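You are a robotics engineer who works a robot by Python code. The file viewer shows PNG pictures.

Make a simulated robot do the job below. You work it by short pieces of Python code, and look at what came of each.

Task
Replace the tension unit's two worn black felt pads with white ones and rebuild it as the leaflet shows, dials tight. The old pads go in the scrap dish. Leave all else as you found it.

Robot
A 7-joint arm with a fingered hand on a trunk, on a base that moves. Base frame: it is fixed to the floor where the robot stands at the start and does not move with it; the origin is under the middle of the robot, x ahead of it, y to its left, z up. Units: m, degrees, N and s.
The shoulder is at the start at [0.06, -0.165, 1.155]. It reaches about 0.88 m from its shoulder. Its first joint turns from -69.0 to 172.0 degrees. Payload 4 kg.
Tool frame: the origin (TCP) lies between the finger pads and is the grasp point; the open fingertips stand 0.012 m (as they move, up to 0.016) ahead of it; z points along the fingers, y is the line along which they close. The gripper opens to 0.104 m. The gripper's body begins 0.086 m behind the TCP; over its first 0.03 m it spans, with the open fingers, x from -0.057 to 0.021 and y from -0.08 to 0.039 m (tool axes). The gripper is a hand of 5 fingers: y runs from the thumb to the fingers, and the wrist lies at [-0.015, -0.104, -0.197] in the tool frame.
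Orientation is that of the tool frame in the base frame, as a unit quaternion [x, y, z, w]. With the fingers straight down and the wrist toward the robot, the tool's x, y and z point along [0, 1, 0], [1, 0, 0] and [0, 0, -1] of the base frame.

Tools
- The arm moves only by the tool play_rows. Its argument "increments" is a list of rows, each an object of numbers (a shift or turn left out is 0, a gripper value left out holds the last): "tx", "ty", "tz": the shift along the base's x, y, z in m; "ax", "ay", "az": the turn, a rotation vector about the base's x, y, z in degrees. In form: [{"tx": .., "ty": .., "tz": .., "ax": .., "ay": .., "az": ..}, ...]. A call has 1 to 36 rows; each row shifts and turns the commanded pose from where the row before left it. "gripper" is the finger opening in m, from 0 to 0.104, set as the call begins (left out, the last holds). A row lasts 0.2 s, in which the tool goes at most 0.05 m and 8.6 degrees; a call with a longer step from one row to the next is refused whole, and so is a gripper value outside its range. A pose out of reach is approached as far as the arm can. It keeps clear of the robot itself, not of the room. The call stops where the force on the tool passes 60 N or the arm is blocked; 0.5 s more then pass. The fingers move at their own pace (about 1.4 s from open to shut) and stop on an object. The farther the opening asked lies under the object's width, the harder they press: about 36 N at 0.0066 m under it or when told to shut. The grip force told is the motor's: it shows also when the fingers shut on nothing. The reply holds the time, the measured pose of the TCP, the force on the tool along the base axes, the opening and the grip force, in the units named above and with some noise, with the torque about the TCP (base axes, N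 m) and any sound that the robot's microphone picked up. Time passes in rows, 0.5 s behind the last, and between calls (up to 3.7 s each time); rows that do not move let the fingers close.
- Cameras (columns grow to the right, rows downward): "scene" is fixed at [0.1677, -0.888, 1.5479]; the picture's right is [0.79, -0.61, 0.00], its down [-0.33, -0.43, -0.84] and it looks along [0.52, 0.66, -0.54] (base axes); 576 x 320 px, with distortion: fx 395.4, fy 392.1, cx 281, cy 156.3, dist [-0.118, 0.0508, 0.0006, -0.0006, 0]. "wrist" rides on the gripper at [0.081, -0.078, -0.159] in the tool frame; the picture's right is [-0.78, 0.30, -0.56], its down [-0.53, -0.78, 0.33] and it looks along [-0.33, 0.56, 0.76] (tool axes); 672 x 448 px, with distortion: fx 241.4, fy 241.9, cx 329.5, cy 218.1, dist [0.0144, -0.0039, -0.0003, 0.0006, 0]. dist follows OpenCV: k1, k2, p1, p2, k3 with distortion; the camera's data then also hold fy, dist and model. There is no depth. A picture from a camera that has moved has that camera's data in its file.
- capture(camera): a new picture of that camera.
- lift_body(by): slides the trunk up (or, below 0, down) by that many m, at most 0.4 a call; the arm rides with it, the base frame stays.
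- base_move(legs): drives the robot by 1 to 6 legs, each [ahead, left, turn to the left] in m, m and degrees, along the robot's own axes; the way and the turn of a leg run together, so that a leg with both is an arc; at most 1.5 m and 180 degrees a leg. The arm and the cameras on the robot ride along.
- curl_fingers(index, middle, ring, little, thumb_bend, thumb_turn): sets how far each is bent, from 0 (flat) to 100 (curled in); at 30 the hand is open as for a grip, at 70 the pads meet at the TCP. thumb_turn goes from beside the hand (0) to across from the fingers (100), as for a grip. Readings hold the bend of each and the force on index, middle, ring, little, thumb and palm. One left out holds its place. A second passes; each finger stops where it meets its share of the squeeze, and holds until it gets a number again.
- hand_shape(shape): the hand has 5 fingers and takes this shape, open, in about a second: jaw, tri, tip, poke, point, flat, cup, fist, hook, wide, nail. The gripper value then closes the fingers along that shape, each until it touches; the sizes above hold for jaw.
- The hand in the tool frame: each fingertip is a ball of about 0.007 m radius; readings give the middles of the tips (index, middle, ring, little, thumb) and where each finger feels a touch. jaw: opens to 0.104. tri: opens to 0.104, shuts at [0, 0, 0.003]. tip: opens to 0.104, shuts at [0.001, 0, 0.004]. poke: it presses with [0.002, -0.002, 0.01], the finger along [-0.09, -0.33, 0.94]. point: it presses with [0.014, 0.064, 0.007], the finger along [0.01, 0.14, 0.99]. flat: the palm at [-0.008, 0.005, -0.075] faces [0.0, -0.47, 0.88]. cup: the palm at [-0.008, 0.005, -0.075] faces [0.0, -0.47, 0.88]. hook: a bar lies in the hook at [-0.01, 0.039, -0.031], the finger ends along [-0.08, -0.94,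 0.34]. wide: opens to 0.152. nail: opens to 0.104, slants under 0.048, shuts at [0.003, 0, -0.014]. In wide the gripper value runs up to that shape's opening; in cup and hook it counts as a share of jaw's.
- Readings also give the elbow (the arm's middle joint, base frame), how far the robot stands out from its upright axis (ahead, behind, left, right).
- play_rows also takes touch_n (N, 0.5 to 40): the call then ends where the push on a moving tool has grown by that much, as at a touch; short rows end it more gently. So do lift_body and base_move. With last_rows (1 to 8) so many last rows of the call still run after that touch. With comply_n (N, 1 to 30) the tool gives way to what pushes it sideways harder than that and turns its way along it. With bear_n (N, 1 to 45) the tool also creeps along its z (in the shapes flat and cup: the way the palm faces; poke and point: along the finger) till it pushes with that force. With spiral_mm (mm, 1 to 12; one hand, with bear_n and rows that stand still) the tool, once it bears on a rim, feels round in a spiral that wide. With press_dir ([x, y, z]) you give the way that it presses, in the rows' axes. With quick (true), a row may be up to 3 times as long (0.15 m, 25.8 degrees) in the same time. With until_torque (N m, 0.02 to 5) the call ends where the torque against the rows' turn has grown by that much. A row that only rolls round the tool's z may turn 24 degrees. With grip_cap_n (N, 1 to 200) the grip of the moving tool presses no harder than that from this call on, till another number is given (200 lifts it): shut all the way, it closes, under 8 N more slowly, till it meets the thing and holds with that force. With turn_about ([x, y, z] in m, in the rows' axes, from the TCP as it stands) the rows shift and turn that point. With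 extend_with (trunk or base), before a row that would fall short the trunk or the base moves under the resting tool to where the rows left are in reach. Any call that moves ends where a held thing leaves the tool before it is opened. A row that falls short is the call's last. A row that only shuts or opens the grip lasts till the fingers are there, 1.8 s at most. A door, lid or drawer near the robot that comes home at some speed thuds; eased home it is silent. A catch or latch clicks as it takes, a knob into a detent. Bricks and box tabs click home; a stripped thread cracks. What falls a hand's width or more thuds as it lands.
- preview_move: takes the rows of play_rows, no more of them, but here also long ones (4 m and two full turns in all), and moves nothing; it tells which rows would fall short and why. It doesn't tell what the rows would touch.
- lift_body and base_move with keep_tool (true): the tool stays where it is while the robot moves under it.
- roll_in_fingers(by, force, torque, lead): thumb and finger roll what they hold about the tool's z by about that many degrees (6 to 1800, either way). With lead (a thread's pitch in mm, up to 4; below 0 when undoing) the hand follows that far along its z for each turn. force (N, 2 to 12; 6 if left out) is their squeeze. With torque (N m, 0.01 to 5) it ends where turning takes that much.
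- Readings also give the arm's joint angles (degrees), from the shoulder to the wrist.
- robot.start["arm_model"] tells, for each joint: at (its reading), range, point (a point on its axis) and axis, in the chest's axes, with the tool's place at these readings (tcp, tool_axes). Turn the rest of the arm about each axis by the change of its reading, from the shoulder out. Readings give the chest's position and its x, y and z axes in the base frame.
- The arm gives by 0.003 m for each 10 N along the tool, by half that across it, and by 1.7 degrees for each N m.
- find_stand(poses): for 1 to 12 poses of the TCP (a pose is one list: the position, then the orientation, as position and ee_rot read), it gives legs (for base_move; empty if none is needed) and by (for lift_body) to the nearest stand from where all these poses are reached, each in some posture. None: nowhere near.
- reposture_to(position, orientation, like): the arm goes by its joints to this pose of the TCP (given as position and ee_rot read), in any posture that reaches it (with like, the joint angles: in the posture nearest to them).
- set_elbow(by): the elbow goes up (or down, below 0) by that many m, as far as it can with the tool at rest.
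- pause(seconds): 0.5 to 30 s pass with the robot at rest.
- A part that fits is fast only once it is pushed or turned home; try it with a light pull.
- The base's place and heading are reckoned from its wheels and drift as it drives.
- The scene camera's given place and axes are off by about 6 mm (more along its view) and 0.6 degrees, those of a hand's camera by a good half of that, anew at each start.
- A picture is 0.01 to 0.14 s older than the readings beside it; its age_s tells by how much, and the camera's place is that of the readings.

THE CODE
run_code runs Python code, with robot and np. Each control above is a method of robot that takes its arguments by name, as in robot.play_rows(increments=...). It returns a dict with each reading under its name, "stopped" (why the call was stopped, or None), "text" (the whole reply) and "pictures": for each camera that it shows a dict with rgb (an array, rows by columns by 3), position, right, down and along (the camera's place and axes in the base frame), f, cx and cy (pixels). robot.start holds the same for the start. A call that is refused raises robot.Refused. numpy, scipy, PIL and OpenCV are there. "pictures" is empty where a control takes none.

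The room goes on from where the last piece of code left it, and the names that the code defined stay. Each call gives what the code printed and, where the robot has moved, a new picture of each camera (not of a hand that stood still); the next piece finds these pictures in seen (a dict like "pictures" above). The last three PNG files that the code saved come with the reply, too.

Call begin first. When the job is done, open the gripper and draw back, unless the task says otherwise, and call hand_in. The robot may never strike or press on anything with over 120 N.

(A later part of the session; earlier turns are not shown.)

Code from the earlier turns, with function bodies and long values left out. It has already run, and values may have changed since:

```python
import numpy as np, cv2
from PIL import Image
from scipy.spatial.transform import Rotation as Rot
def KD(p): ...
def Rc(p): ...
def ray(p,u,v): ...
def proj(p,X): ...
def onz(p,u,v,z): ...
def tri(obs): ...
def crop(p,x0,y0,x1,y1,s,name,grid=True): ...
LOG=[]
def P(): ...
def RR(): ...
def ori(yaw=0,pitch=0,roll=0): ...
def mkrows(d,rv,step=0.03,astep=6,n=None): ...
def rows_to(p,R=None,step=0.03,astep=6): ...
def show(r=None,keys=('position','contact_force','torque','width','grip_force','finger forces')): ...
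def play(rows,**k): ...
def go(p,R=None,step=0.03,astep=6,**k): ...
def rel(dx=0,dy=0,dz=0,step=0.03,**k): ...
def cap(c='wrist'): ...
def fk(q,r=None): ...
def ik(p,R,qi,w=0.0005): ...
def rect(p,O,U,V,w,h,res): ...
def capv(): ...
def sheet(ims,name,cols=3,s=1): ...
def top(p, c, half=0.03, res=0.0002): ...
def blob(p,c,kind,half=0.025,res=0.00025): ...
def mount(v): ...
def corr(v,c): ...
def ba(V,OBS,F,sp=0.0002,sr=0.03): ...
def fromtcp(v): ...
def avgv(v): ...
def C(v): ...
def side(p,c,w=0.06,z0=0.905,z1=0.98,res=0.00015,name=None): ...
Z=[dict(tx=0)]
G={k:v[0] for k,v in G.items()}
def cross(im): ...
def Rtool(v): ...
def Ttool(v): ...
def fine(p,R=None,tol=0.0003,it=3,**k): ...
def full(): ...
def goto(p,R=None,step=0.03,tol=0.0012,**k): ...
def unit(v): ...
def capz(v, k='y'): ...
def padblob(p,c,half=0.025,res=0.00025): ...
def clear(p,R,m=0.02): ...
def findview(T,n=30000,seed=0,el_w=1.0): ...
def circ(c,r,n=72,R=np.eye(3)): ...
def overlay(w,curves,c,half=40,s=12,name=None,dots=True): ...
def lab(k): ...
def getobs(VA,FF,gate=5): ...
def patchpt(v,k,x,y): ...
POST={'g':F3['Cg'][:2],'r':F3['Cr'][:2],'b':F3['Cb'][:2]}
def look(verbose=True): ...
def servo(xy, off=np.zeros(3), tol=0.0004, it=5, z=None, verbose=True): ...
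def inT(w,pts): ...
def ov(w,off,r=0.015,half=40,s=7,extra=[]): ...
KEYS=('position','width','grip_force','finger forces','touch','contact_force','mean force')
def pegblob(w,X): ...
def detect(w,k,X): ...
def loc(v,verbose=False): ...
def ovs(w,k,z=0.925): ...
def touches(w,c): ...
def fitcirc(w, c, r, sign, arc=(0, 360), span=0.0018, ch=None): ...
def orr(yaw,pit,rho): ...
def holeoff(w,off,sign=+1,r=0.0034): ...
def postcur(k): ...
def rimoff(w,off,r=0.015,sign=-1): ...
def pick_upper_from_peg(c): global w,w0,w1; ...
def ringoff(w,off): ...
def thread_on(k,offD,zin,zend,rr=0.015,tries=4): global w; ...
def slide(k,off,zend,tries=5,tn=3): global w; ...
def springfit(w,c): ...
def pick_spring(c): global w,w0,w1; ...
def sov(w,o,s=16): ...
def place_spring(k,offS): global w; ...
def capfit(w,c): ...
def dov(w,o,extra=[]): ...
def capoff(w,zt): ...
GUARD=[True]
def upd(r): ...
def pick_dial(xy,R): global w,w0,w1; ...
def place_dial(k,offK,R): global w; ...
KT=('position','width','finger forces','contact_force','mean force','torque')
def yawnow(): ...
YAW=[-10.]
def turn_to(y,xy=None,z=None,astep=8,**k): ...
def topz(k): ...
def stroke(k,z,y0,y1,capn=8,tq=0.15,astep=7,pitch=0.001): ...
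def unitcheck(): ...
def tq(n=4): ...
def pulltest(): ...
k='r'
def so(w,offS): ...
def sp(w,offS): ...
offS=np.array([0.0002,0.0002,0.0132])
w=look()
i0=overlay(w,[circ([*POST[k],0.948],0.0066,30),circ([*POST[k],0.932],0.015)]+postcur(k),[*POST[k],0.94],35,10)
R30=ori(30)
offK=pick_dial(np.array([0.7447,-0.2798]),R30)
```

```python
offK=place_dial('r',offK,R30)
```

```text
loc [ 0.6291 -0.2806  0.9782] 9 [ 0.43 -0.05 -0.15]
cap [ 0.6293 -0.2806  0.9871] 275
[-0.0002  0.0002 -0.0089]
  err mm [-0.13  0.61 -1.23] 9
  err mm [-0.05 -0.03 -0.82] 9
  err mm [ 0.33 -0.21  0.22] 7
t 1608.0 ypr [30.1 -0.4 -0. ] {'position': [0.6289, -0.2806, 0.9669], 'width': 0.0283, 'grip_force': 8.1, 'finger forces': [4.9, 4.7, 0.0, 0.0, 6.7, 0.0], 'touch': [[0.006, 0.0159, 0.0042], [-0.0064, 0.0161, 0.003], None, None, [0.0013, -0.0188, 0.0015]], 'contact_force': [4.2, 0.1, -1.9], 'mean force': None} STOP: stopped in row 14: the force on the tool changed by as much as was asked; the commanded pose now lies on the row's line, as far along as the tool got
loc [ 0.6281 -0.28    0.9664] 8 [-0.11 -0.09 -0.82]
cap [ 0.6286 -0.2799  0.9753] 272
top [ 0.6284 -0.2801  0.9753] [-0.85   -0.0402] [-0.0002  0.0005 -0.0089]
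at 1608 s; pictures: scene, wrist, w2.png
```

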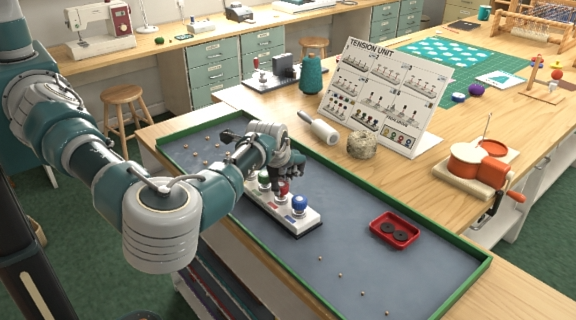

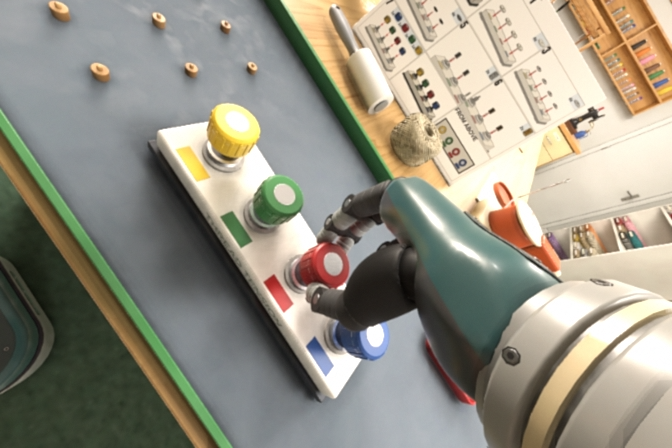

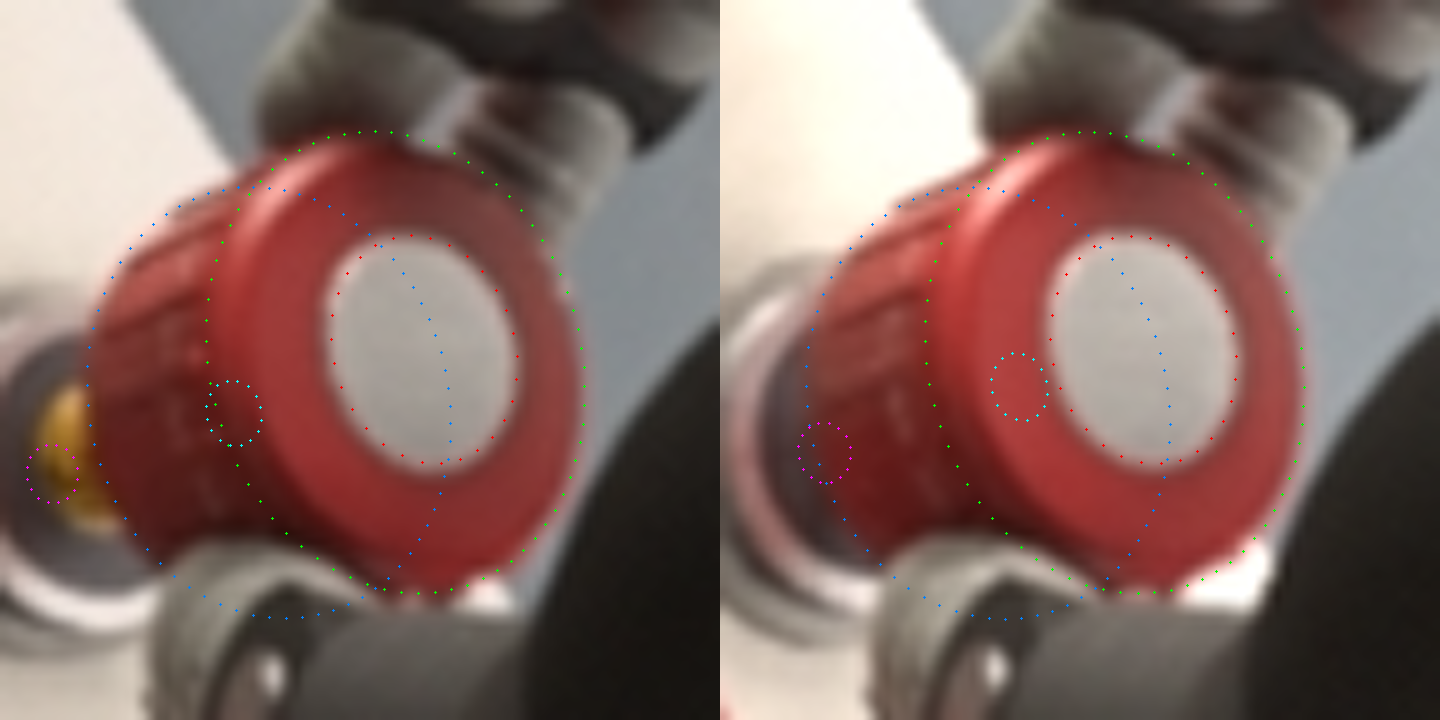

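```python
r=play([dict(tx=0.0009)]+Z*3);show(keys=KT)
r=play(Z*6,bear_n=2);show(keys=KT)
w=look();print('top',inT(w,offK)[0],topz('r'))
r=play([dict(az=-5)]*8+Z*2,bear_n=2);show(keys=KT)
YAW[0]=yawnow();print(YAW[0],topz('r'))
w=look();sheet([dov(w,offK,postcur(k))],'w2.png',cols=1)
```

```text
t 1608.8 ypr [30.1 -0.4 -0. ] {'position': [0.6292, -0.2808, 0.9668], 'width': 0.0283, 'finger forces': [5.1, 3.6, 0.0, 0.0, 6.9, 0.0], 'contact_force': [0.5, 1.4, -2.2], 'mean force': [1.67, 0.97, -0.94], 'torque': [0.01, -0.01, 0.0]}  
t 1610.2 ypr [30.1 -0.4 -0. ] {'position': [0.6286, -0.2803, 0.9652], 'width': 0.0283, 'finger forces': [5.5, 4.3, 0.0, 0.1, 6.5, 0.1], 'contact_force': [2.2, 2.0, 1.8], 'mean force': [1.08, 1.25, 1.8], 'torque': [0.02, -0.04, 0.0]}  
loc [ 0.6286 -0.2801  0.9655] 8 [ 0.52  0.21 -0.59]
top [ 0.6289 -0.2801  0.9744] 0.9745
t 1612.5 ypr [-10.3  -0.1  -0.1] {'position': [0.6289, -0.2812, 0.9656], 'width': 0.0289, 'finger forces': [6.2, 4.5, 0.0, 0.1, 7.0, 0.0], 'contact_force': [1.6, 0.4, 1.6], 'mean force': [2.69, 0.18, 1.59], 'torque': [0.04, -0.02, 0.0]}  
-10.300800814878265 0.9745
loc [ 0.6288 -0.2805  0.9652] 5 [-0.54  0.23 -0.2 ]
at 1613 s; pictures: scene, wrist, w2.png
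```

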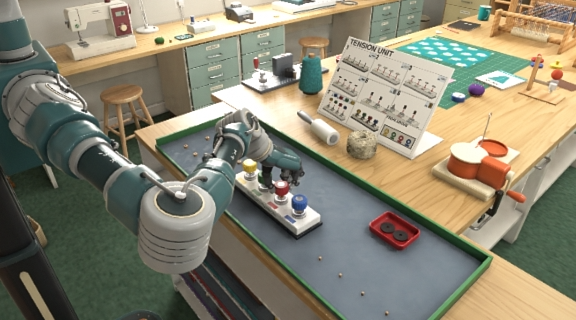

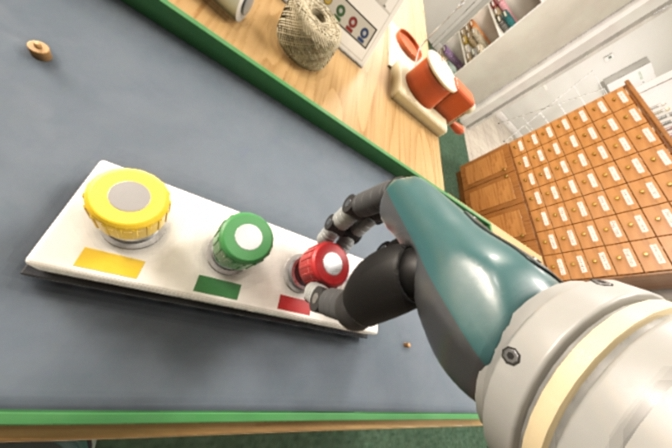

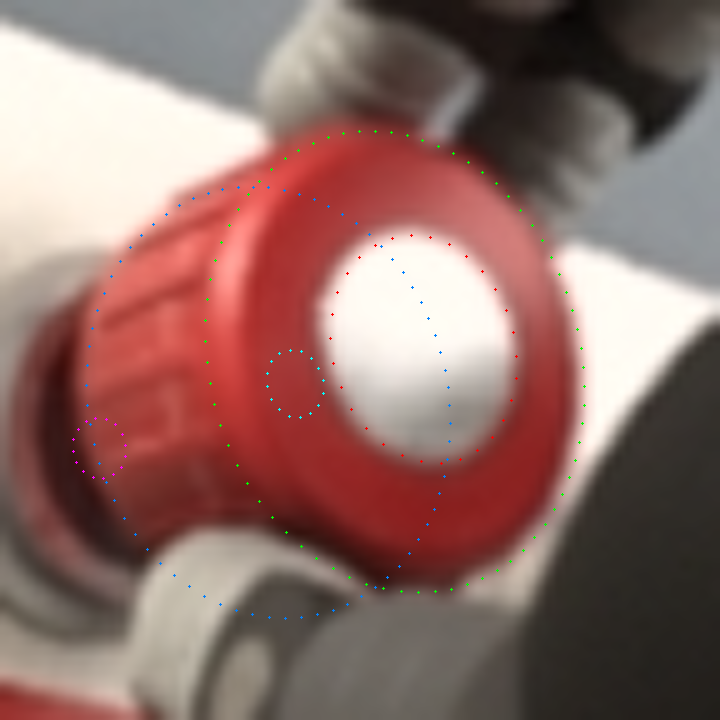

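```python
ys=[]
for l in LOG:
    if 900<l['time_s']<1185 and abs(l['position'][1]+0.28)<0.005 and l['position'][2]<0.975 and l['position'][0]<0.64:
        m=Rot.from_quat(l['ee_rot']).as_matrix();ys.append(round(np.degrees(np.arctan2(m[1,1],m[0,1]))))
print(min(ys),max(ys))
zz=0.9648;tot=40
GUARD[0]=False
for i in range(3):
    r=stroke('r',zz,150,-10);zz-=0.00045;tot+=150-YAW[0]
    if r['stopped']: break
print(tot)
```

```text
-10 150
yaw -10.1 T [0.6281, -0.2812, 0.9639] F [-2.0, 1.0, 0.4] tq 0.01 0.04 [3.3, 3.4, 0.1, 0.1, 8.3, 0.1] top 0.9739 
yaw -10.2 T [0.6288, -0.2808, 0.9644] F [-1.9, -3.5, 0.0] tq 0.03 0.03 [1.8, 3.5, 0.0, 0.0, 7.7, 0.1] top 0.9737 
yaw -10.2 T [0.6284, -0.2818, 0.9649] F [-0.7, -2.9, -0.4] tq -0.03 0.03 [4.5, 4.1, 0.0, 0.0, 7.6, 0.0] top 0.9731 
520.5938011308128
at 1659 s; pictures: scene, wrist
```

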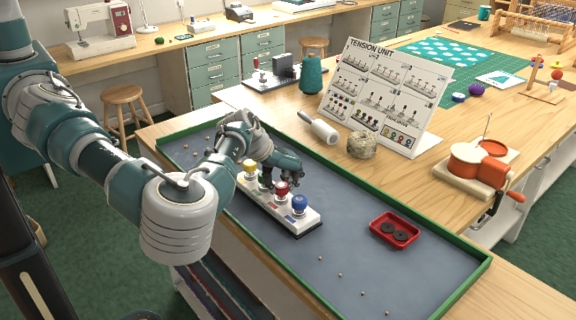

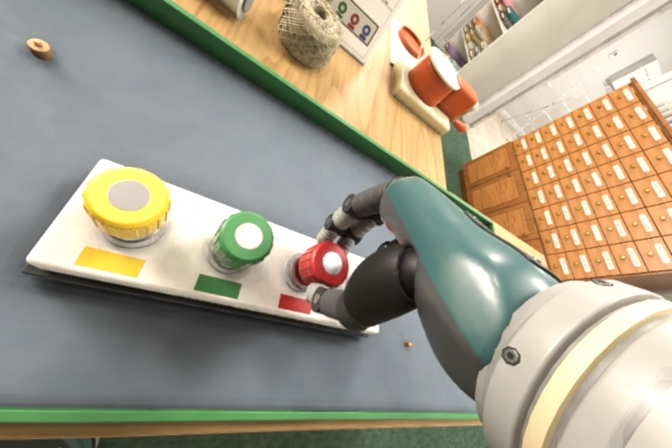

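```python
for i in range(8):
    r=stroke('r',zz,150,-10);zz-=0.00045;tot+=150-YAW[0]
    if r['stopped']: break
print(tot,tq())
```

```text
yaw -10.1 T [0.6295, -0.2813, 0.9656] F [-2.7, -3.9, -0.8] tq -0.03 0.05 [3.4, 3.3, 0.0, 0.0, 7.9, 0.0] top 0.9722 
yaw -10.3 T [0.628, -0.2801, 0.9642] F [0.5, 0.0, 0.3] tq 0.01 0.0 [5.1, 3.1, 0.0, 0.0, 7.6, 0.0] top 0.9724 
yaw -9.8 T [0.6305, -0.2799, 0.9623] F [0.2, -1.9, -0.6] tq 0.02 0.02 [3.3, 4.5, 0.0, 0.1, 7.4, 0.0] top 0.9721 
yaw -10.0 T [0.6281, -0.2811, 0.9622] F [2.8, 1.0, -0.2] tq 0.01 0.05 [6.5, 3.1, 0.1, 0.0, 6.7, 0.0] top 0.9715 
yaw -9.8 T [0.6301, -0.2805, 0.9634] F [2.0, -0.2, -2.1] tq 0.0 0.08 [4.7, 3.4, 0.1, 0.0, 6.8, 0.1] top 0.9712 
yaw 48.4 T [0.6293, -0.2794, 0.9613] F [-1.5, 2.8, -0.4] tq -0.04 0.12 [7.8, 4.3, 0.1, 0.0, 7.6, 0.1] top 0.9703 stopped in row 16: the torque grew by the amount asked; the commanded pose is now the measured one
1422.226861538275 0.118
at 1752 s; pictures: scene, wrist
```

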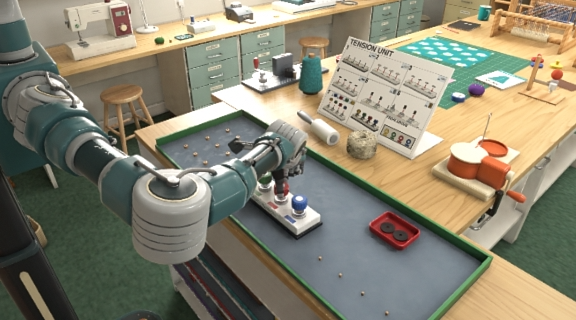

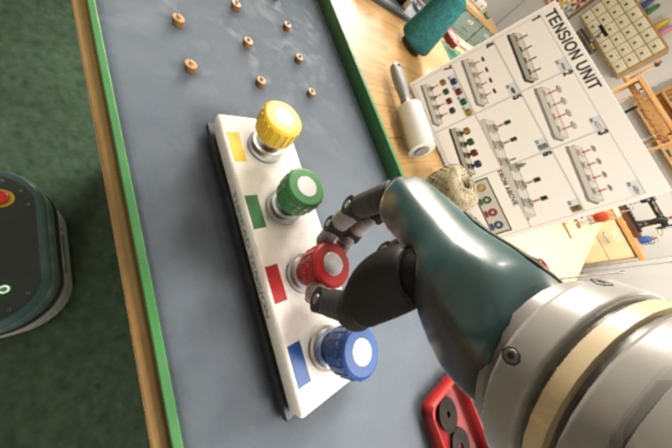

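```python
def tighten(k,z,y0,target,maxdeg=125,capn=16):
    play(Z*4,gripper=0.044)
    turn_to(y0,POST[k],z)
    goto([*(POST[k]-ori(y0).apply([0,0.0007,0])[:2]),z],ori(y0),tol=0.001)
    b=tq(6);print('bias',b)
    r=play(Z*6,gripper=0.0,grip_cap_n=capn);print('grip',r['finger forces'],r['contact_force'],tq())
    a=0;t=0;out=[]
    while a<maxdeg:
        st=5 if t<target-0.06 else 2.5
        r=play([dict(az=-st/2)]*2+Z);a+=st;t=tq(4)-b;out.append((a,round(t,3),round(yawnow(),1)))
        if t>=target or r['stopped'] or 'heard' in r['text']: break
    print(out);show(keys=KT);YAW[0]=yawnow()%360 if yawnow()<-60 else yawnow()
    return out
GUARD[0]=False
out=tighten('r',0.9613,125,0.27)
print(topz('r'));unitcheck()
```

```text
bias 0.005
grip [6.8, 7.9, 0.1, 0.0, 14.8, 0.0] [-0.8, 0.0, -0.6] 0.013
[(5, 0.095, np.float64(120.3)), (10, 0.172, np.float64(115.2)), (15, 0.178, np.float64(110.3)), (20, 0.18, np.float64(105.3)), (25, 0.22, np.float64(100.2)), (27.5, 0.19, np.float64(97.6)), (32.5, 0.2, np.float64(92.9)), (37.5, 0.222, np.float64(87.8)), (40.0, 0.227, np.float64(85.3)), (42.5, 0.248, np.float64(82.9)), (45.0, 0.208, np.float64(80.4)), (50.0, 0.24, np.float64(75.7)), (52.5, 0.25, np.float64(72.8)), (55.0, 0.255, np.float64(70.1)), (57.5, 0.232, np.float64(67.7)), (60.0, 0.232, np.float64(65.5)), (62.5, 0.19, np.float64(62.7)), (67.5, 0.195, np.float64(57.8)), (72.5, 0.255, np.float64(53.1)), (75.0, 0.245, np.float64(50.4)), (77.5, 0.28, np.float64(47.7))]
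t 1805.8 ypr [47.7  0.   0.4] {'position': [0.63, -0.2798, 0.962], 'width': 0.026, 'finger forces': [8.7, 6.1, 0.0, 0.0, 17.2, 0.1], 'contact_force': [0.7, -3.2, -0.8], 'mean force': [0.49, -2.34, -0.48], 'torque': [0.03, -0.04, 0.28]}  
0.9703
unit 4 [('Ly', [0.9, 0.4]), ('Lg', [0.7, 0.4]), ('Lr', [0.8, 0.4]), ('Cg', [0.8, 0.9]), ('Cb', [1.0, 0.1])]
at 1806 s; pictures: scene, wrist
```

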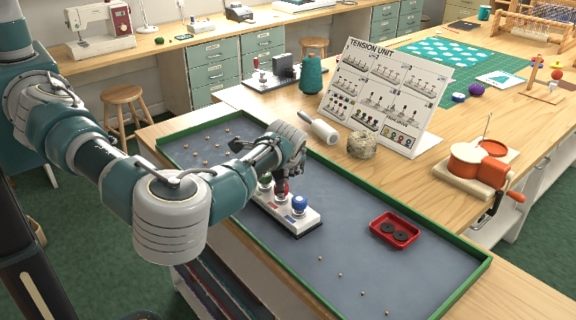

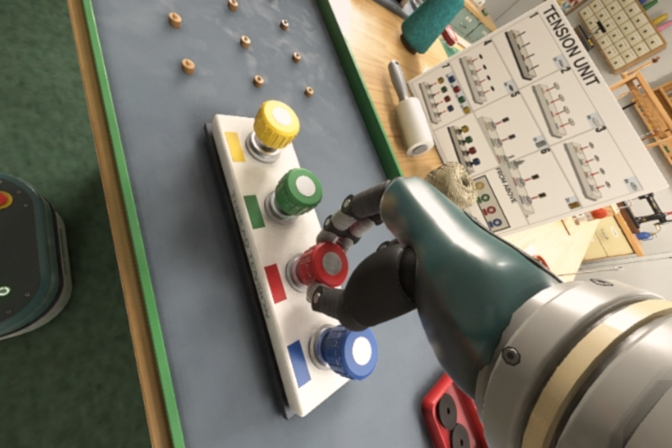

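```python
def knurl(w): 
    a=w['rgb'][235:300,290:360];return Image.fromarray(a).resize((70*7,65*7),Image.BICUBIC)
r=play(Z*4,gripper=0.0,grip_cap_n=22);print(r['finger forces'],tq(8))
ims=[knurl(look(False))];out=[]
for i in range(5):
    r=play([dict(az=-1.5)]*2+Z);t=tq(8);out.append((round(yawnow(),1),t,r['contact_force']));ims.append(knurl(look(False)))
    if t>0.31: break
print(out)
W=Image.new('RGB',(490*3,455*2))
for i,im in enumerate(ims): W.paste(im,(490*(i%3),455*(i//3)))
W.save('w2.png')
```

```text
[12.2, 7.9, 0.0, 0.1, 21.9, 0.0] 0.255
[(np.float64(44.8), 0.245, [1.6, -1.9, -0.1]), (np.float64(41.9), 0.224, [1.3, -1.3, 0.2]), (np.float64(39.1), 0.292, [2.7, 0.2, 0.8]), (np.float64(35.8), 0.292, [1.5, 0.1, 0.1]), (np.float64(32.9), 0.306, [0.7, -1.6, 0.4])]
at 1825 s; pictures: scene, wrist, w2.png
```

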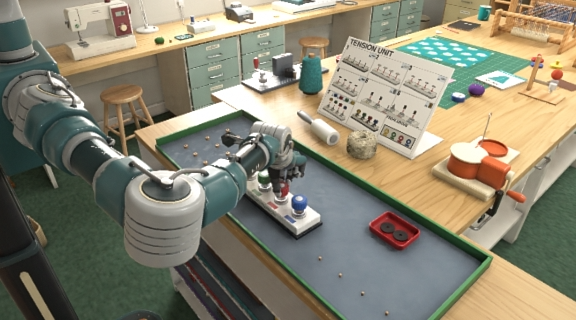

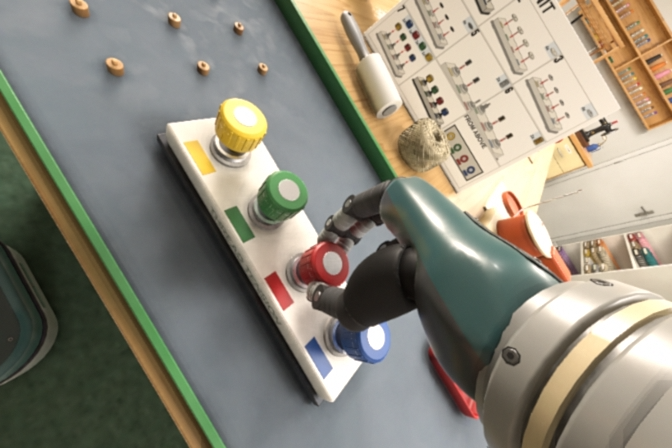

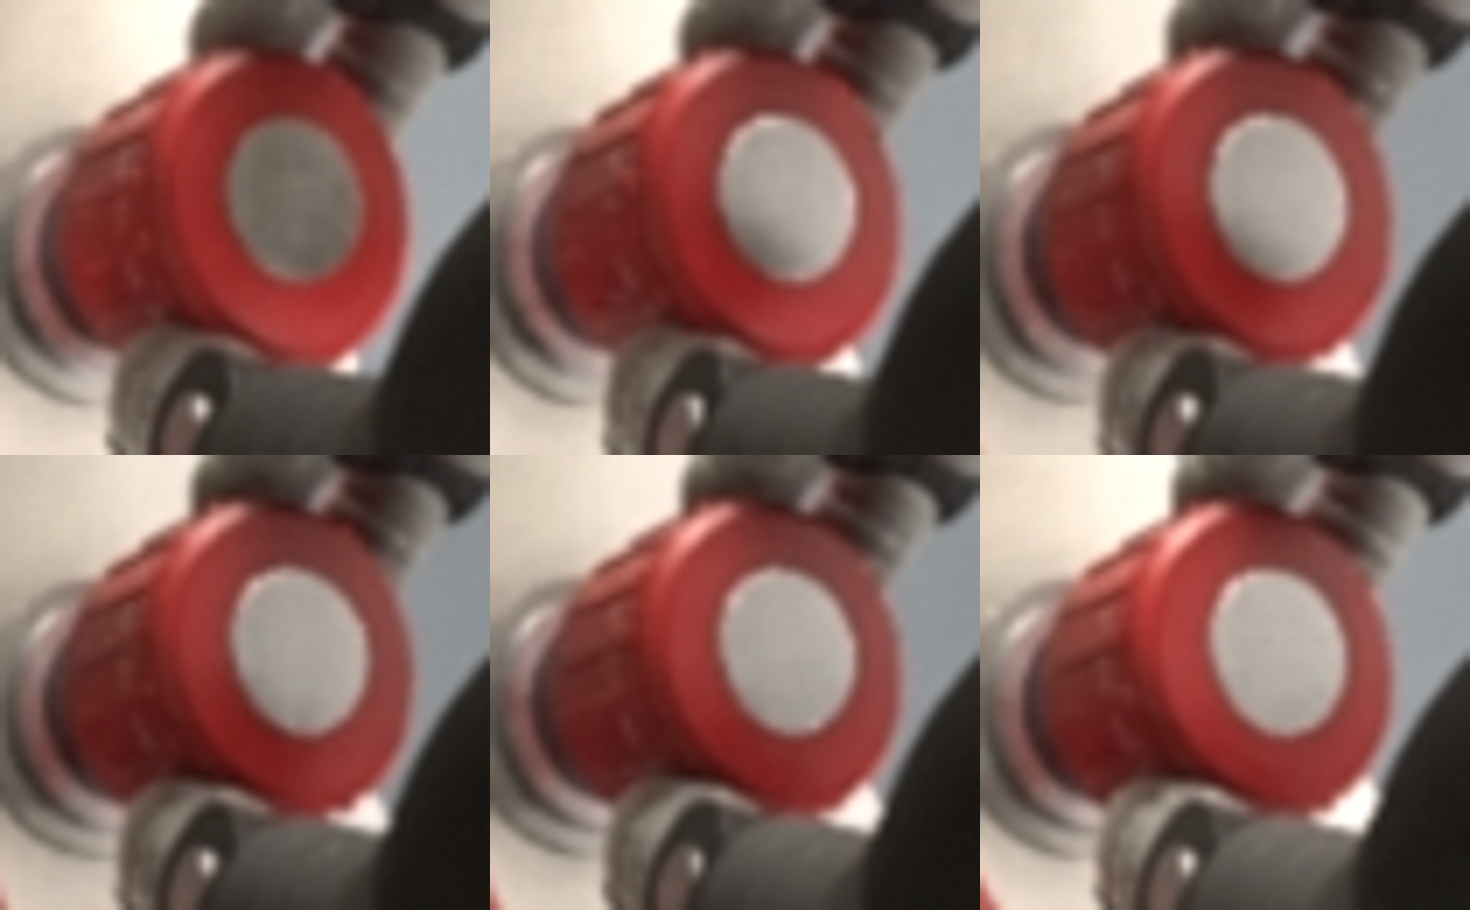

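```python
play(Z*6,gripper=0.05);show(keys=KT)
rel(dz=0.04,step=0.008)
YAW[0]=yawnow()
go([*POST['y'],1.002],ori(60),step=0.025);YAW[0]=yawnow()
turn_to(90,POST['y'],1.0)
print('top',topz('y'))
w=servo(POST['y'],np.array([0,0.0007,0]),tol=0.001,z=0.985,it=2)
r=rel(dz=-0.0235,step=0.004,touch_n=2.5);show(keys=KEYS)
assert not r['stopped']
play(Z*3,gripper=0.044)
goto([*(POST['y']-ori(90).apply([0,0.0007,0])[:2]),0.9613],ori(90),tol=0.001)
b=tq(6);print('bias',b)
r=play(Z*6,gripper=0.0,grip_cap_n=22);print('grip',r['finger forces'],r['contact_force'],tq())
out=[];a=0
while a<50:
    r=play([dict(az=-1.5)]*2+Z);a+=3;t=tq(5)-b;out.append((a,round(float(t),3),round(float(yawnow()),1)))
    if (len(out)>1 and t>=0.285 and out[-2][1]>=0.265) or t>0.31 or r['stopped']: break
print(out);show(keys=KT)
```

```text
t 1828.0 ypr [32.4 -0.1  0.3] {'position': [0.6292, -0.2788, 0.9628], 'width': 0.0501, 'finger forces': [0.0, 0.0, 0.1, 0.1, 0.0, 0.0], 'contact_force': [-0.3, -0.3, 0.4], 'mean force': [0.36, -0.14, -0.53], 'torque': [-0.03, 0.04, 0.03]}  
top 0.9705
  err mm [  1.58  -0.83 -13.24] 8
  err mm [ 1.22 -1.09  1.82] 6
  err mm [-0.39  0.83 -0.72] 7
t 1835.4 ypr [90.3 -0.   0.2] {'position': [0.6263, -0.1488, 0.9618], 'width': 0.0501, 'grip_force': 0.2, 'finger forces': [0.0, 0.0, 0.0, 0.0, 0.0, 0.0], 'touch': None, 'contact_force': [0.5, 0.1, -0.3], 'mean force': None}  
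bias -0.012
grip [6.3, 8.1, 0.0, 0.0, 12.3, 0.0] [0.9, 1.0, 0.5] 0.015
[(3, 0.082, 87.0), (6, 0.16, 84.0), (9, 0.236, 81.4), (12, 0.242, 78.4), (15, 0.276, 75.6), (18, 0.25, 72.4), (21, 0.266, 69.6), (24, 0.288, 66.3)]
t 1861.8 ypr [66.3  0.2 -0. ] {'position': [0.6241, -0.1478, 0.9609], 'width': 0.0271, 'finger forces': [12.0, 8.9, 0.1, 0.0, 21.0, 0.0], 'contact_force': [-2.8, -2.6, -0.4], 'mean force': [-2.33, -2.81, 0.5], 'torque': [0.01, 0.03, 0.28]}
at 1862 s; pictures: scene, wrist
```

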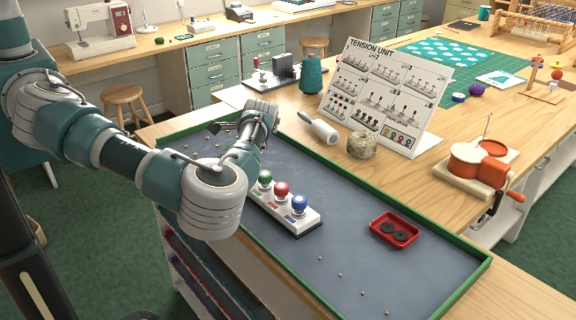

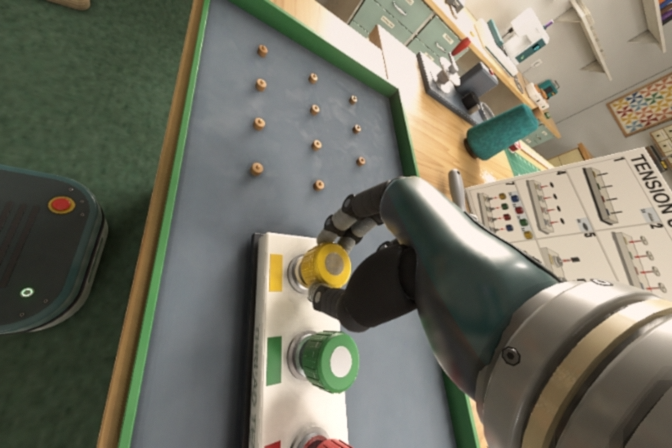

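```python
out=[]
for i in range(3):
    r=play([dict(az=-1.5)]*2+Z);t=tq(5)-b;out.append(round(float(t),3))
    if t>0.305: break
print(out)
play(Z*6,gripper=0.05);show(keys=KT)
rel(dz=0.045,step=0.008);YAW[0]=yawnow()
for p,yw in [((0.66,-0.24,1.02),30),((0.66,-0.30,1.02),10),((0.68,-0.34,1.02),0)]:
    goto(p,ori(yw),step=0.02)
    print([ (kk,topz(kk)) for kk in 'ygrb'])
YAW[0]=yawnow()
```

```text
[0.282, 0.294, 0.282]
t 1871.4 ypr [56.9  0.3 -0.1] {'position': [0.6253, -0.1483, 0.9617], 'width': 0.0503, 'finger forces': [0.0, 0.1, 0.0, 0.1, 0.0, 0.1], 'contact_force': [-0.5, 1.4, 0.1], 'mean force': [0.03, 0.07, -0.26], 'torque': [0.0, -0.01, -0.03]}  
[('y', 0.9711), ('g', 0.9706), ('r', 0.9702), ('b', 0.9702)]
[('y', 0.9709), ('g', 0.9707), ('r', 0.9702), ('b', None)]
[('y', None), ('g', 0.9706), ('r', 0.9685), ('b', 0.9703)]
at 1878 s; pictures: scene, wrist
```

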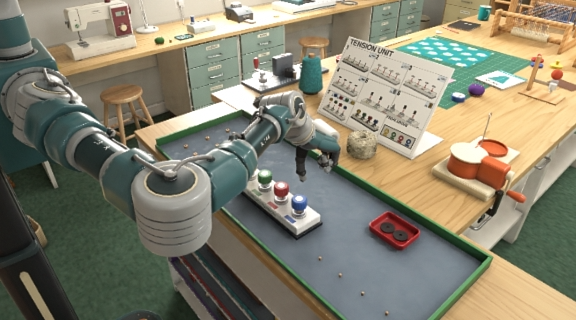

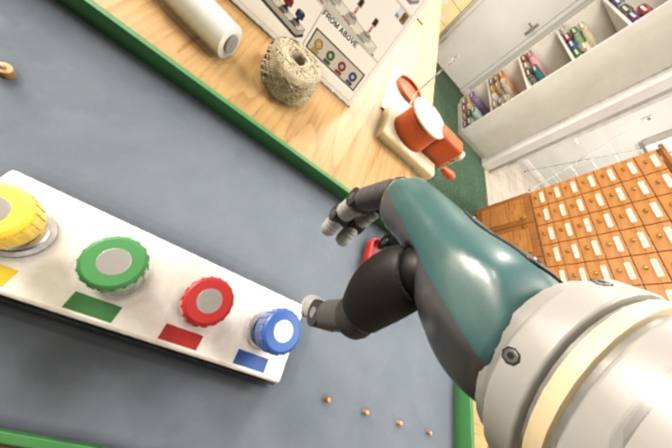

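```python
def trytight(k,y0=40):
    go([*POST[k],1.005],ori(y0),step=0.02)
    w=servo(POST[k],np.array([0,0.0007,0]),tol=0.001,z=0.987,it=3,verbose=False)
    r=rel(dz=-0.0255,step=0.004,touch_n=2.5)
    assert not r['stopped'],r['text']
    play(Z*3,gripper=0.044)
    goto([*(POST[k]-ori(y0).apply([0,0.0007,0])[:2]),0.9613],ori(y0),tol=0.001)
    b=tq(5)
    r=play(Z*8,gripper=0.0,grip_cap_n=20)
    out=[];a=0
    while a<16:
        r=play([dict(az=-1)]*2+Z);a+=2;t=tq(4)-b;out.append((a,round(float(t),3)))
        if t>=0.18 or r['stopped']: break
    print(k,out)
    play(Z*6,gripper=0.05);rel(dz=0.045,step=0.008)
trytight('g');trytight('b');unitcheck()
```

```text
g [(2, 0.109), (4, 0.162), (6, 0.172), (8, 0.207)]
b [(2, 0.045), (4, 0.118), (6, 0.148), (8, 0.198)]
unit 3 [('Ly', [0.7, 0.8]), ('Lg', [0.5, 0.6]), ('Lr', [0.4, 0.3]), ('Cg', [0.6, 0.9]), ('Cb', [0.4, -0.0])]
at 1929 s; pictures: scene, wrist
```

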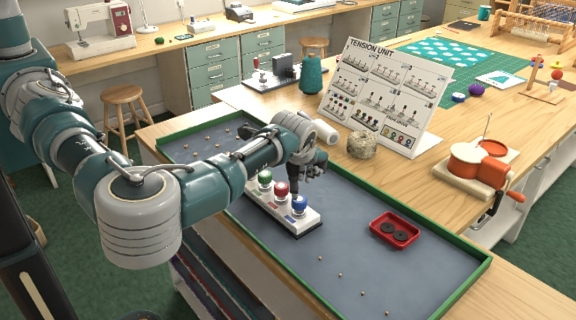

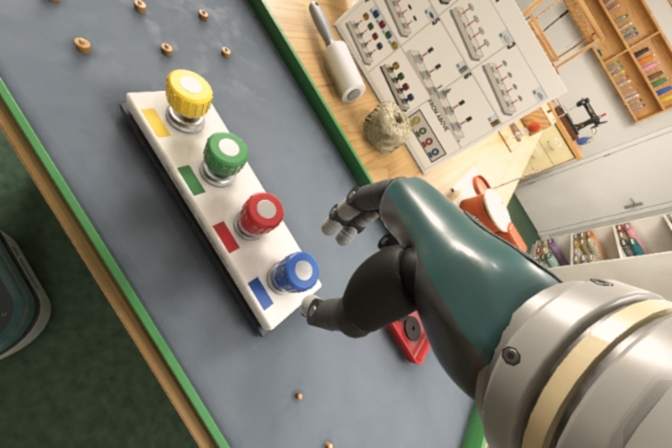

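```python
PV=np.array([0.705,-0.16,0.985]);RV=ori(-10,18,-42)
for dy in (0,-0.1):
    p=PV+[0,dy,0]
    print('cam',p+RV.apply([0.081,-0.078,-0.159]),'look',RV.apply([-0.33,0.56,0.76]),'wrist',p+RV.apply([-0.015,-0.104,-0.197]))
cs=np.array([[x,y,z] for x in (-0.058,0.024) for y in (-0.068,0.074) for z in (-0.129,0.011)])
print((PV+RV.apply(cs)).round(3))
print([ (l['time_s'],l['position'],l.get('shape')) for l in LOG if np.linalg.norm(np.array(l['position'])-PV)<0.01])
```

```text
cam [0.6414 0.0204 1.0217] look [ 0.4983 -0.8533 -0.1541] wrist [ 0.5809 -0.0156  1.1016]
cam [ 0.6414 -0.0796  1.0217] look [ 0.4983 -0.8533 -0.1541] wrist [ 0.5809 -0.1156  1.1016]
[[ 0.608 -0.099  1.092]
 [ 0.623 -0.197  0.993]
 [ 0.741 -0.122  1.136]
 [ 0.756 -0.22   1.037]
 [ 0.635 -0.042  1.04 ]
 [ 0.651 -0.14   0.941]
 [ 0.768 -0.065  1.084]
 [ 0.784 -0.163  0.985]]
[(289.4, [0.706, -0.1578, 0.9848], 'tip'), (289.7, [0.7064, -0.1583, 0.9852], 'tip')]
at 1929 s; pictures: none, as the robot has not moved
```

```python
rel(dz=0.02)
RF=ori(0,35);pf=np.array([0.55,-0.33,0.975])
rows=rows_to([0.55,-0.33,1.03],RF,0.03,5)
pv=robot.preview_move(increments=rows+[dict(tz=-0.055)]);print(pv['text'])
```

```text
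every row is in reach
fingertips at the last pose, as now bent (base frame): [[0.58, -0.32, 0.991], [0.579, -0.338, 0.99], [0.513, -0.354, 1.016], [0.509, -0.366, 1.021], [0.525, -0.329, 0.954]]
at 1930 s; pictures: scene, wrist
```

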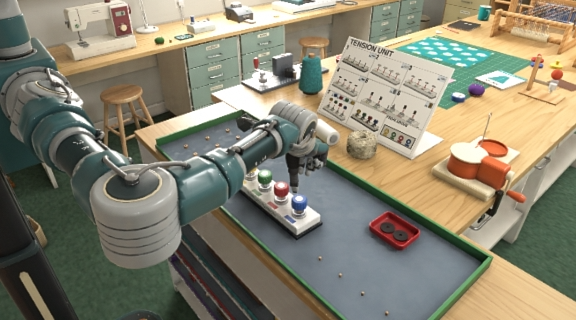

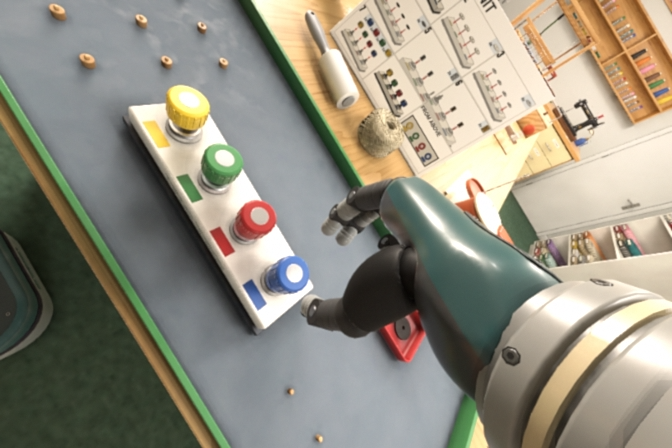

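```python
GUARD[0]=True
go([0.55,-0.33,1.03],RF,step=0.02,astep=4)
r=rel(dz=-0.065,step=0.005,touch_n=3);show(keys=KEYS);play(Z*3)
w=look()
ims=[overlay(w,[],[*POST[kk],0.942],26,9) for kk in 'ygrb']
sheet(ims,'w2.png',cols=4)
```

```text
t 1936.6 ypr [ -0.3 -34.6   0.3] {'position': [0.5515, -0.3295, 0.9634], 'width': 0.0506, 'grip_force': 0.0, 'finger forces': [0.0, 0.0, 0.0, 0.1, 0.0, 0.1], 'touch': None, 'contact_force': [-1.2, 0.9, 0.6], 'mean force': None}  
loc [ 0.5508 -0.3297  0.9634] 3 [-0.07  0.05 -0.59]
at 1937 s; pictures: scene, wrist, w2.png
```

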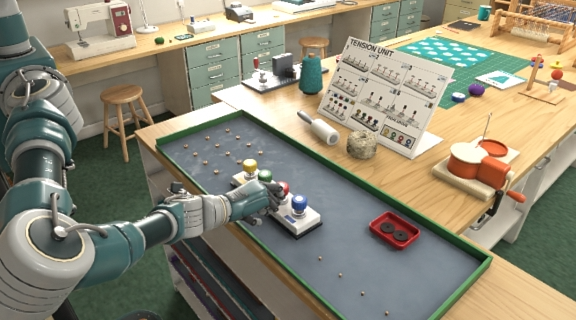

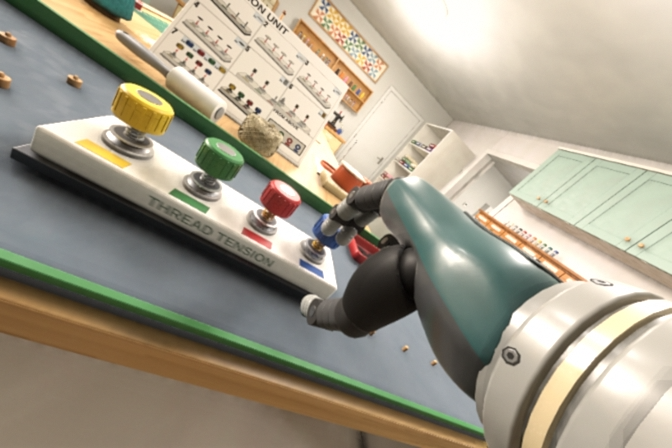

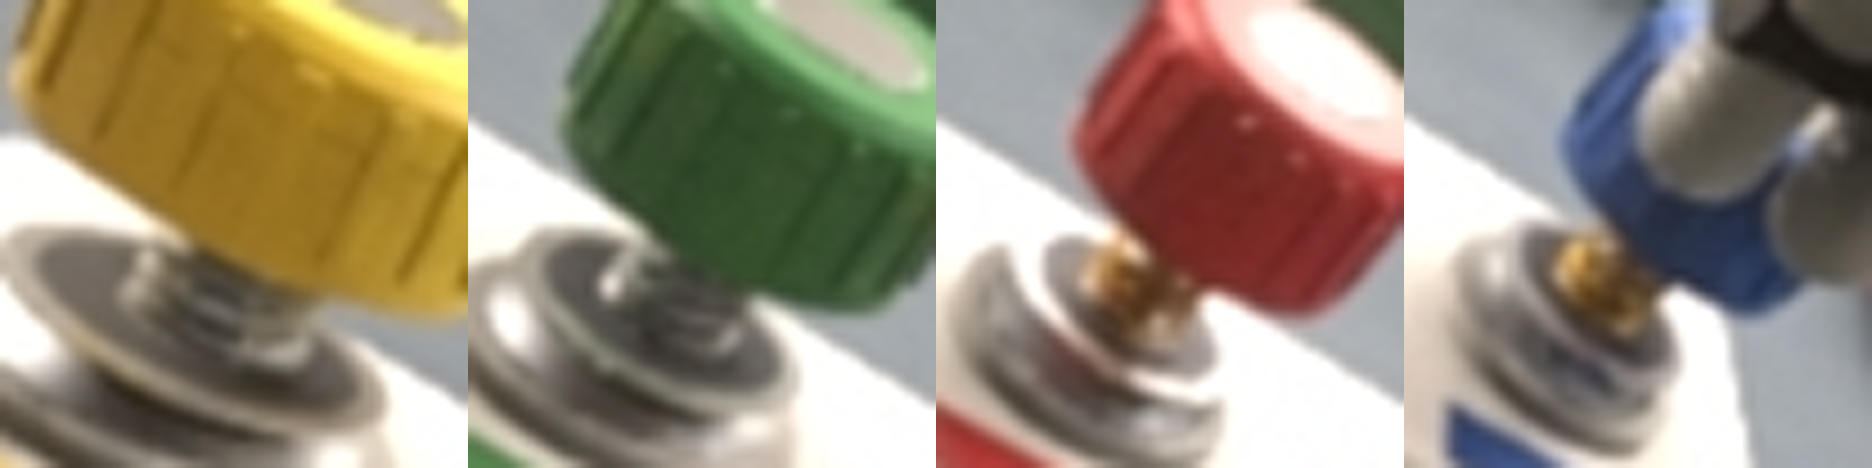

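```python
a=Image.fromarray(w['rgb']).rotate(28,center=(220,200),resample=Image.BICUBIC).crop((60,110,380,270)).resize((1600,800),Image.BICUBIC);a.save('fin1.png')
rel(dz=0.10,step=0.015)
go([0.55,-0.30,1.12],ori(10,10),step=0.02,astep=4)
upd(robot.hand_shape(shape='jaw'));play(Z*6,gripper=0.09,grip_cap_n=200);show(keys=KEYS)
upd(robot.pause(seconds=3))
unitcheck()
s=robot.capture(camera='scene')['pictures']['scene']['rgb'];s0=robot.start['pictures']['scene']['rgb']
W=Image.new('RGB',(1152,1280));W.paste(Image.fromarray(s0).resize((1152,640),Image.BICUBIC),(0,0));W.paste(Image.fromarray(s).resize((1152,640),Image.BICUBIC),(0,640));W.save('fin2.png')
print([ (l['time_s'],[x for x in l['text'].split('\n') if x.startswith('heard')]) for l in LOG if 'heard' in l['text']])
print(max(np.linalg.norm(l['contact_force']) for l in LOG if 'contact_force' in l))
```

```text
t 1943.4 ypr [  9.7 -10.5  -0.2] {'position': [0.5513, -0.3017, 1.1207], 'width': 0.0915, 'grip_force': 0.1, 'finger forces': [0.1, 0.1, 0.0, 0.1, 0.1, 0.1], 'touch': None, 'contact_force': [1.3, 0.0, 0.1], 'mean force': [-0.11, 0.27, 0.02]}  
unit 8 [('Ly', [0.6, 0.3]), ('Lr', [0.2, 0.4]), ('Cg', [0.3, 0.0]), ('Cb', [-0.0, -0.3])]
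[(776.1, ['heard: thud'])]
8.647543003651384
at 1946 s; pictures: scene, wrist, fin1.png, fin2.png
```

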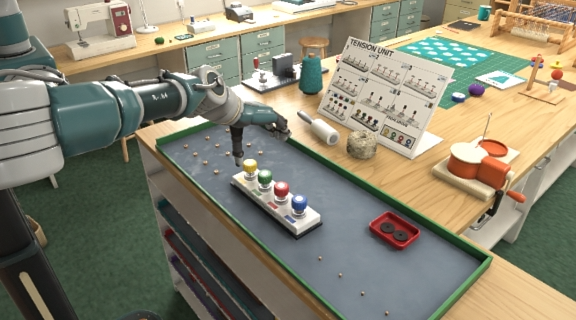

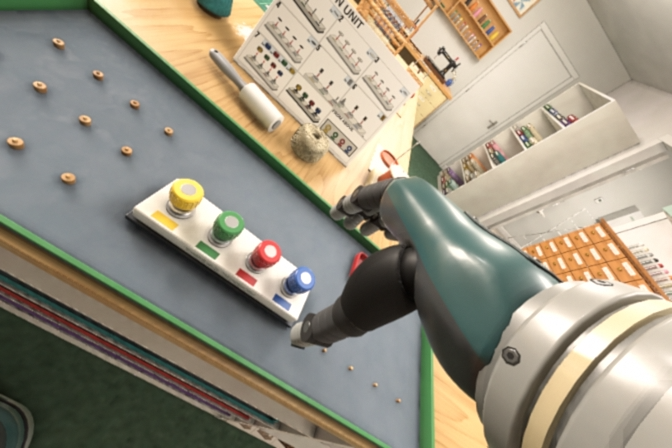

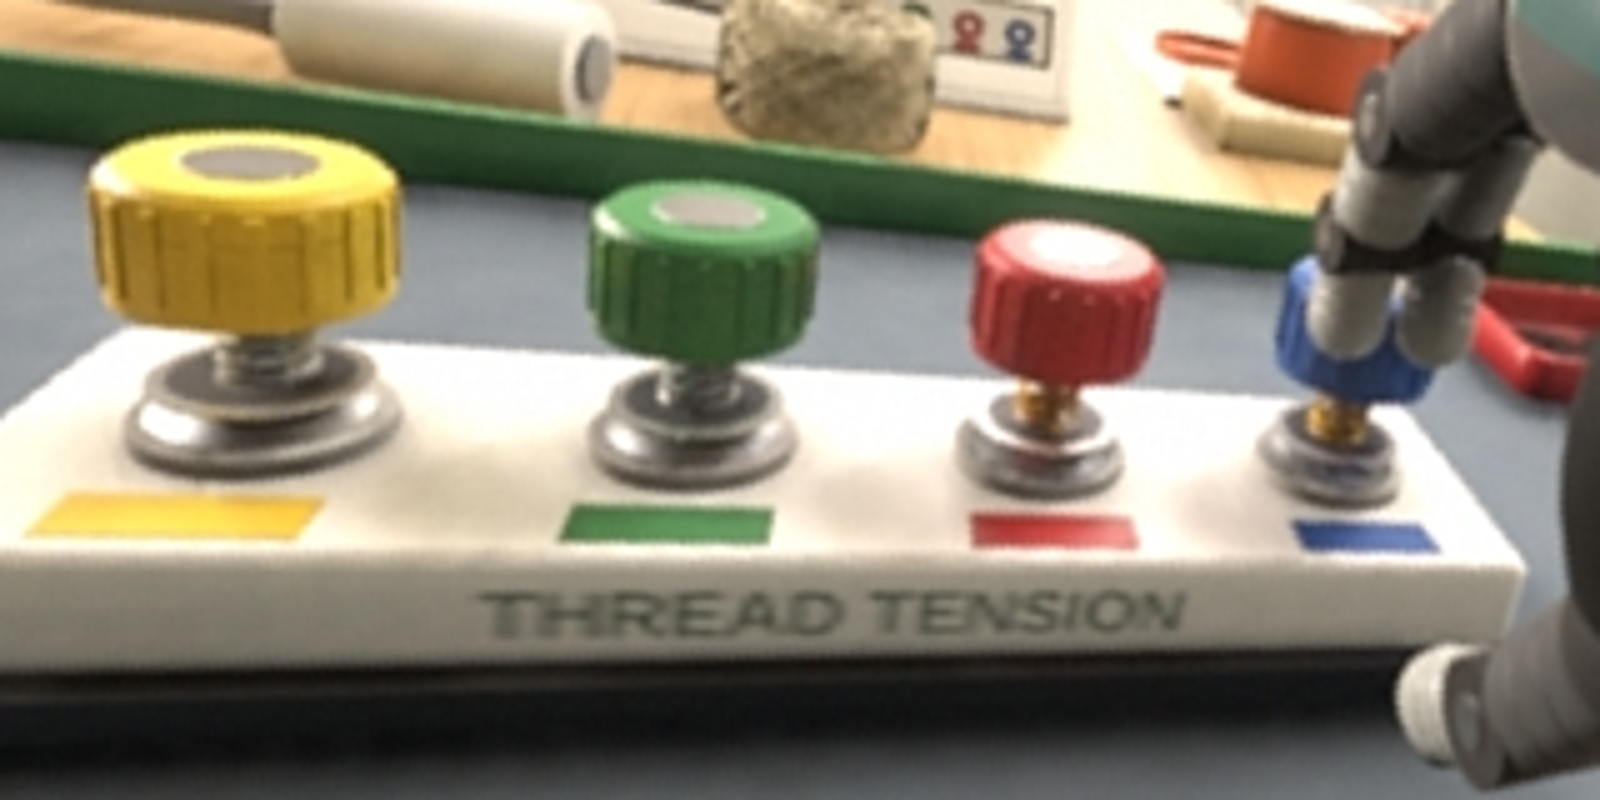

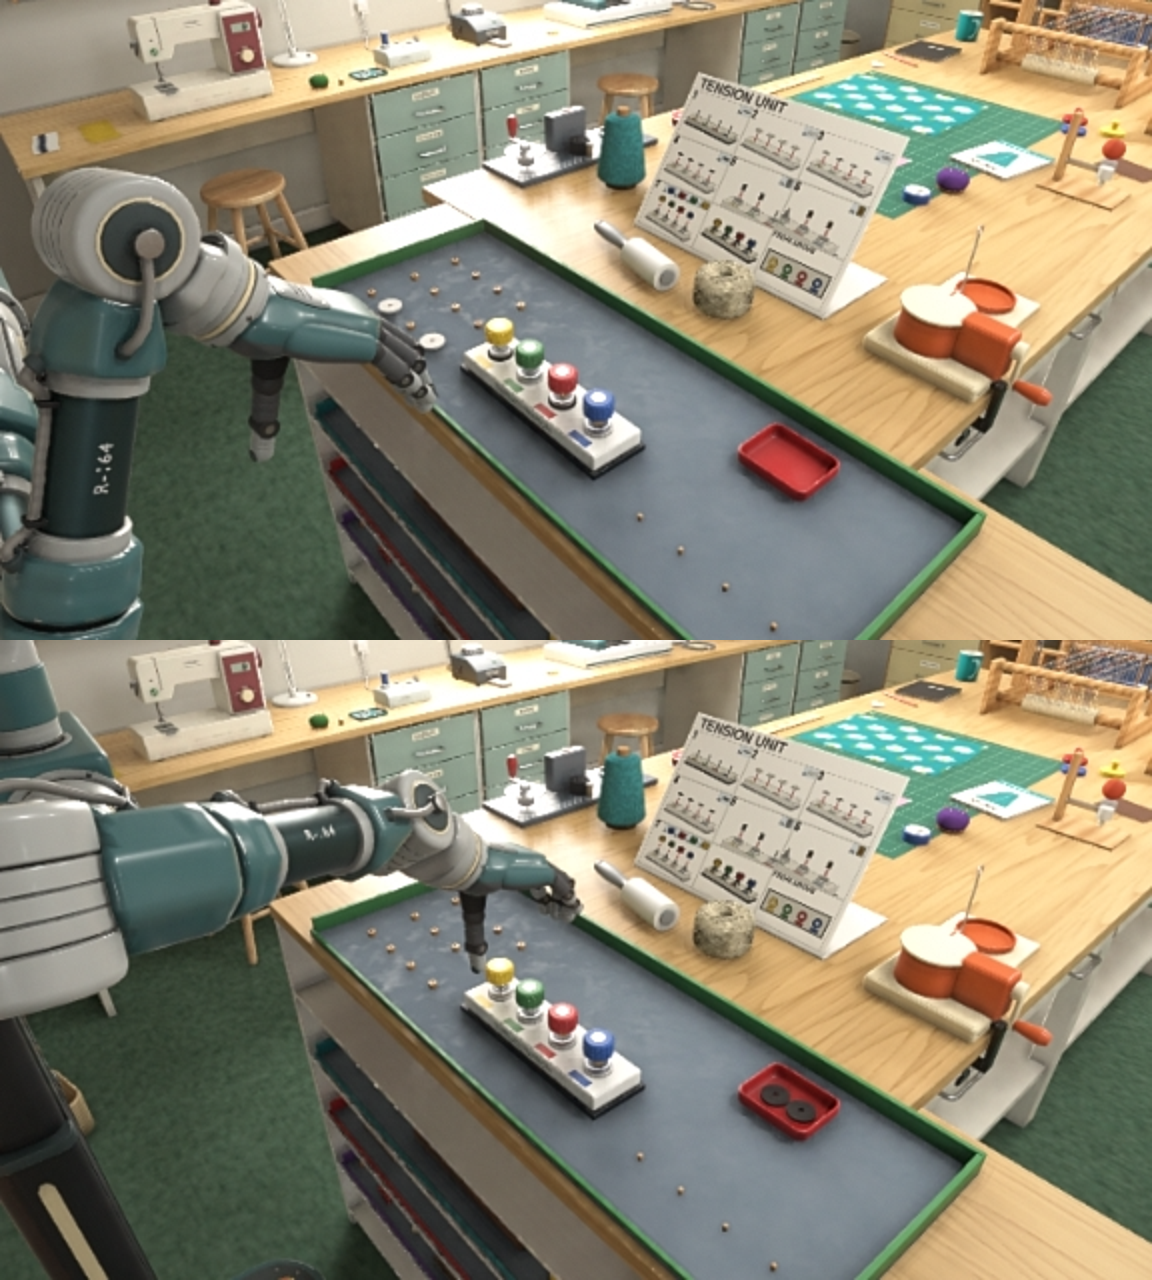

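Request:
hand_in()

```text
Handed in.
```

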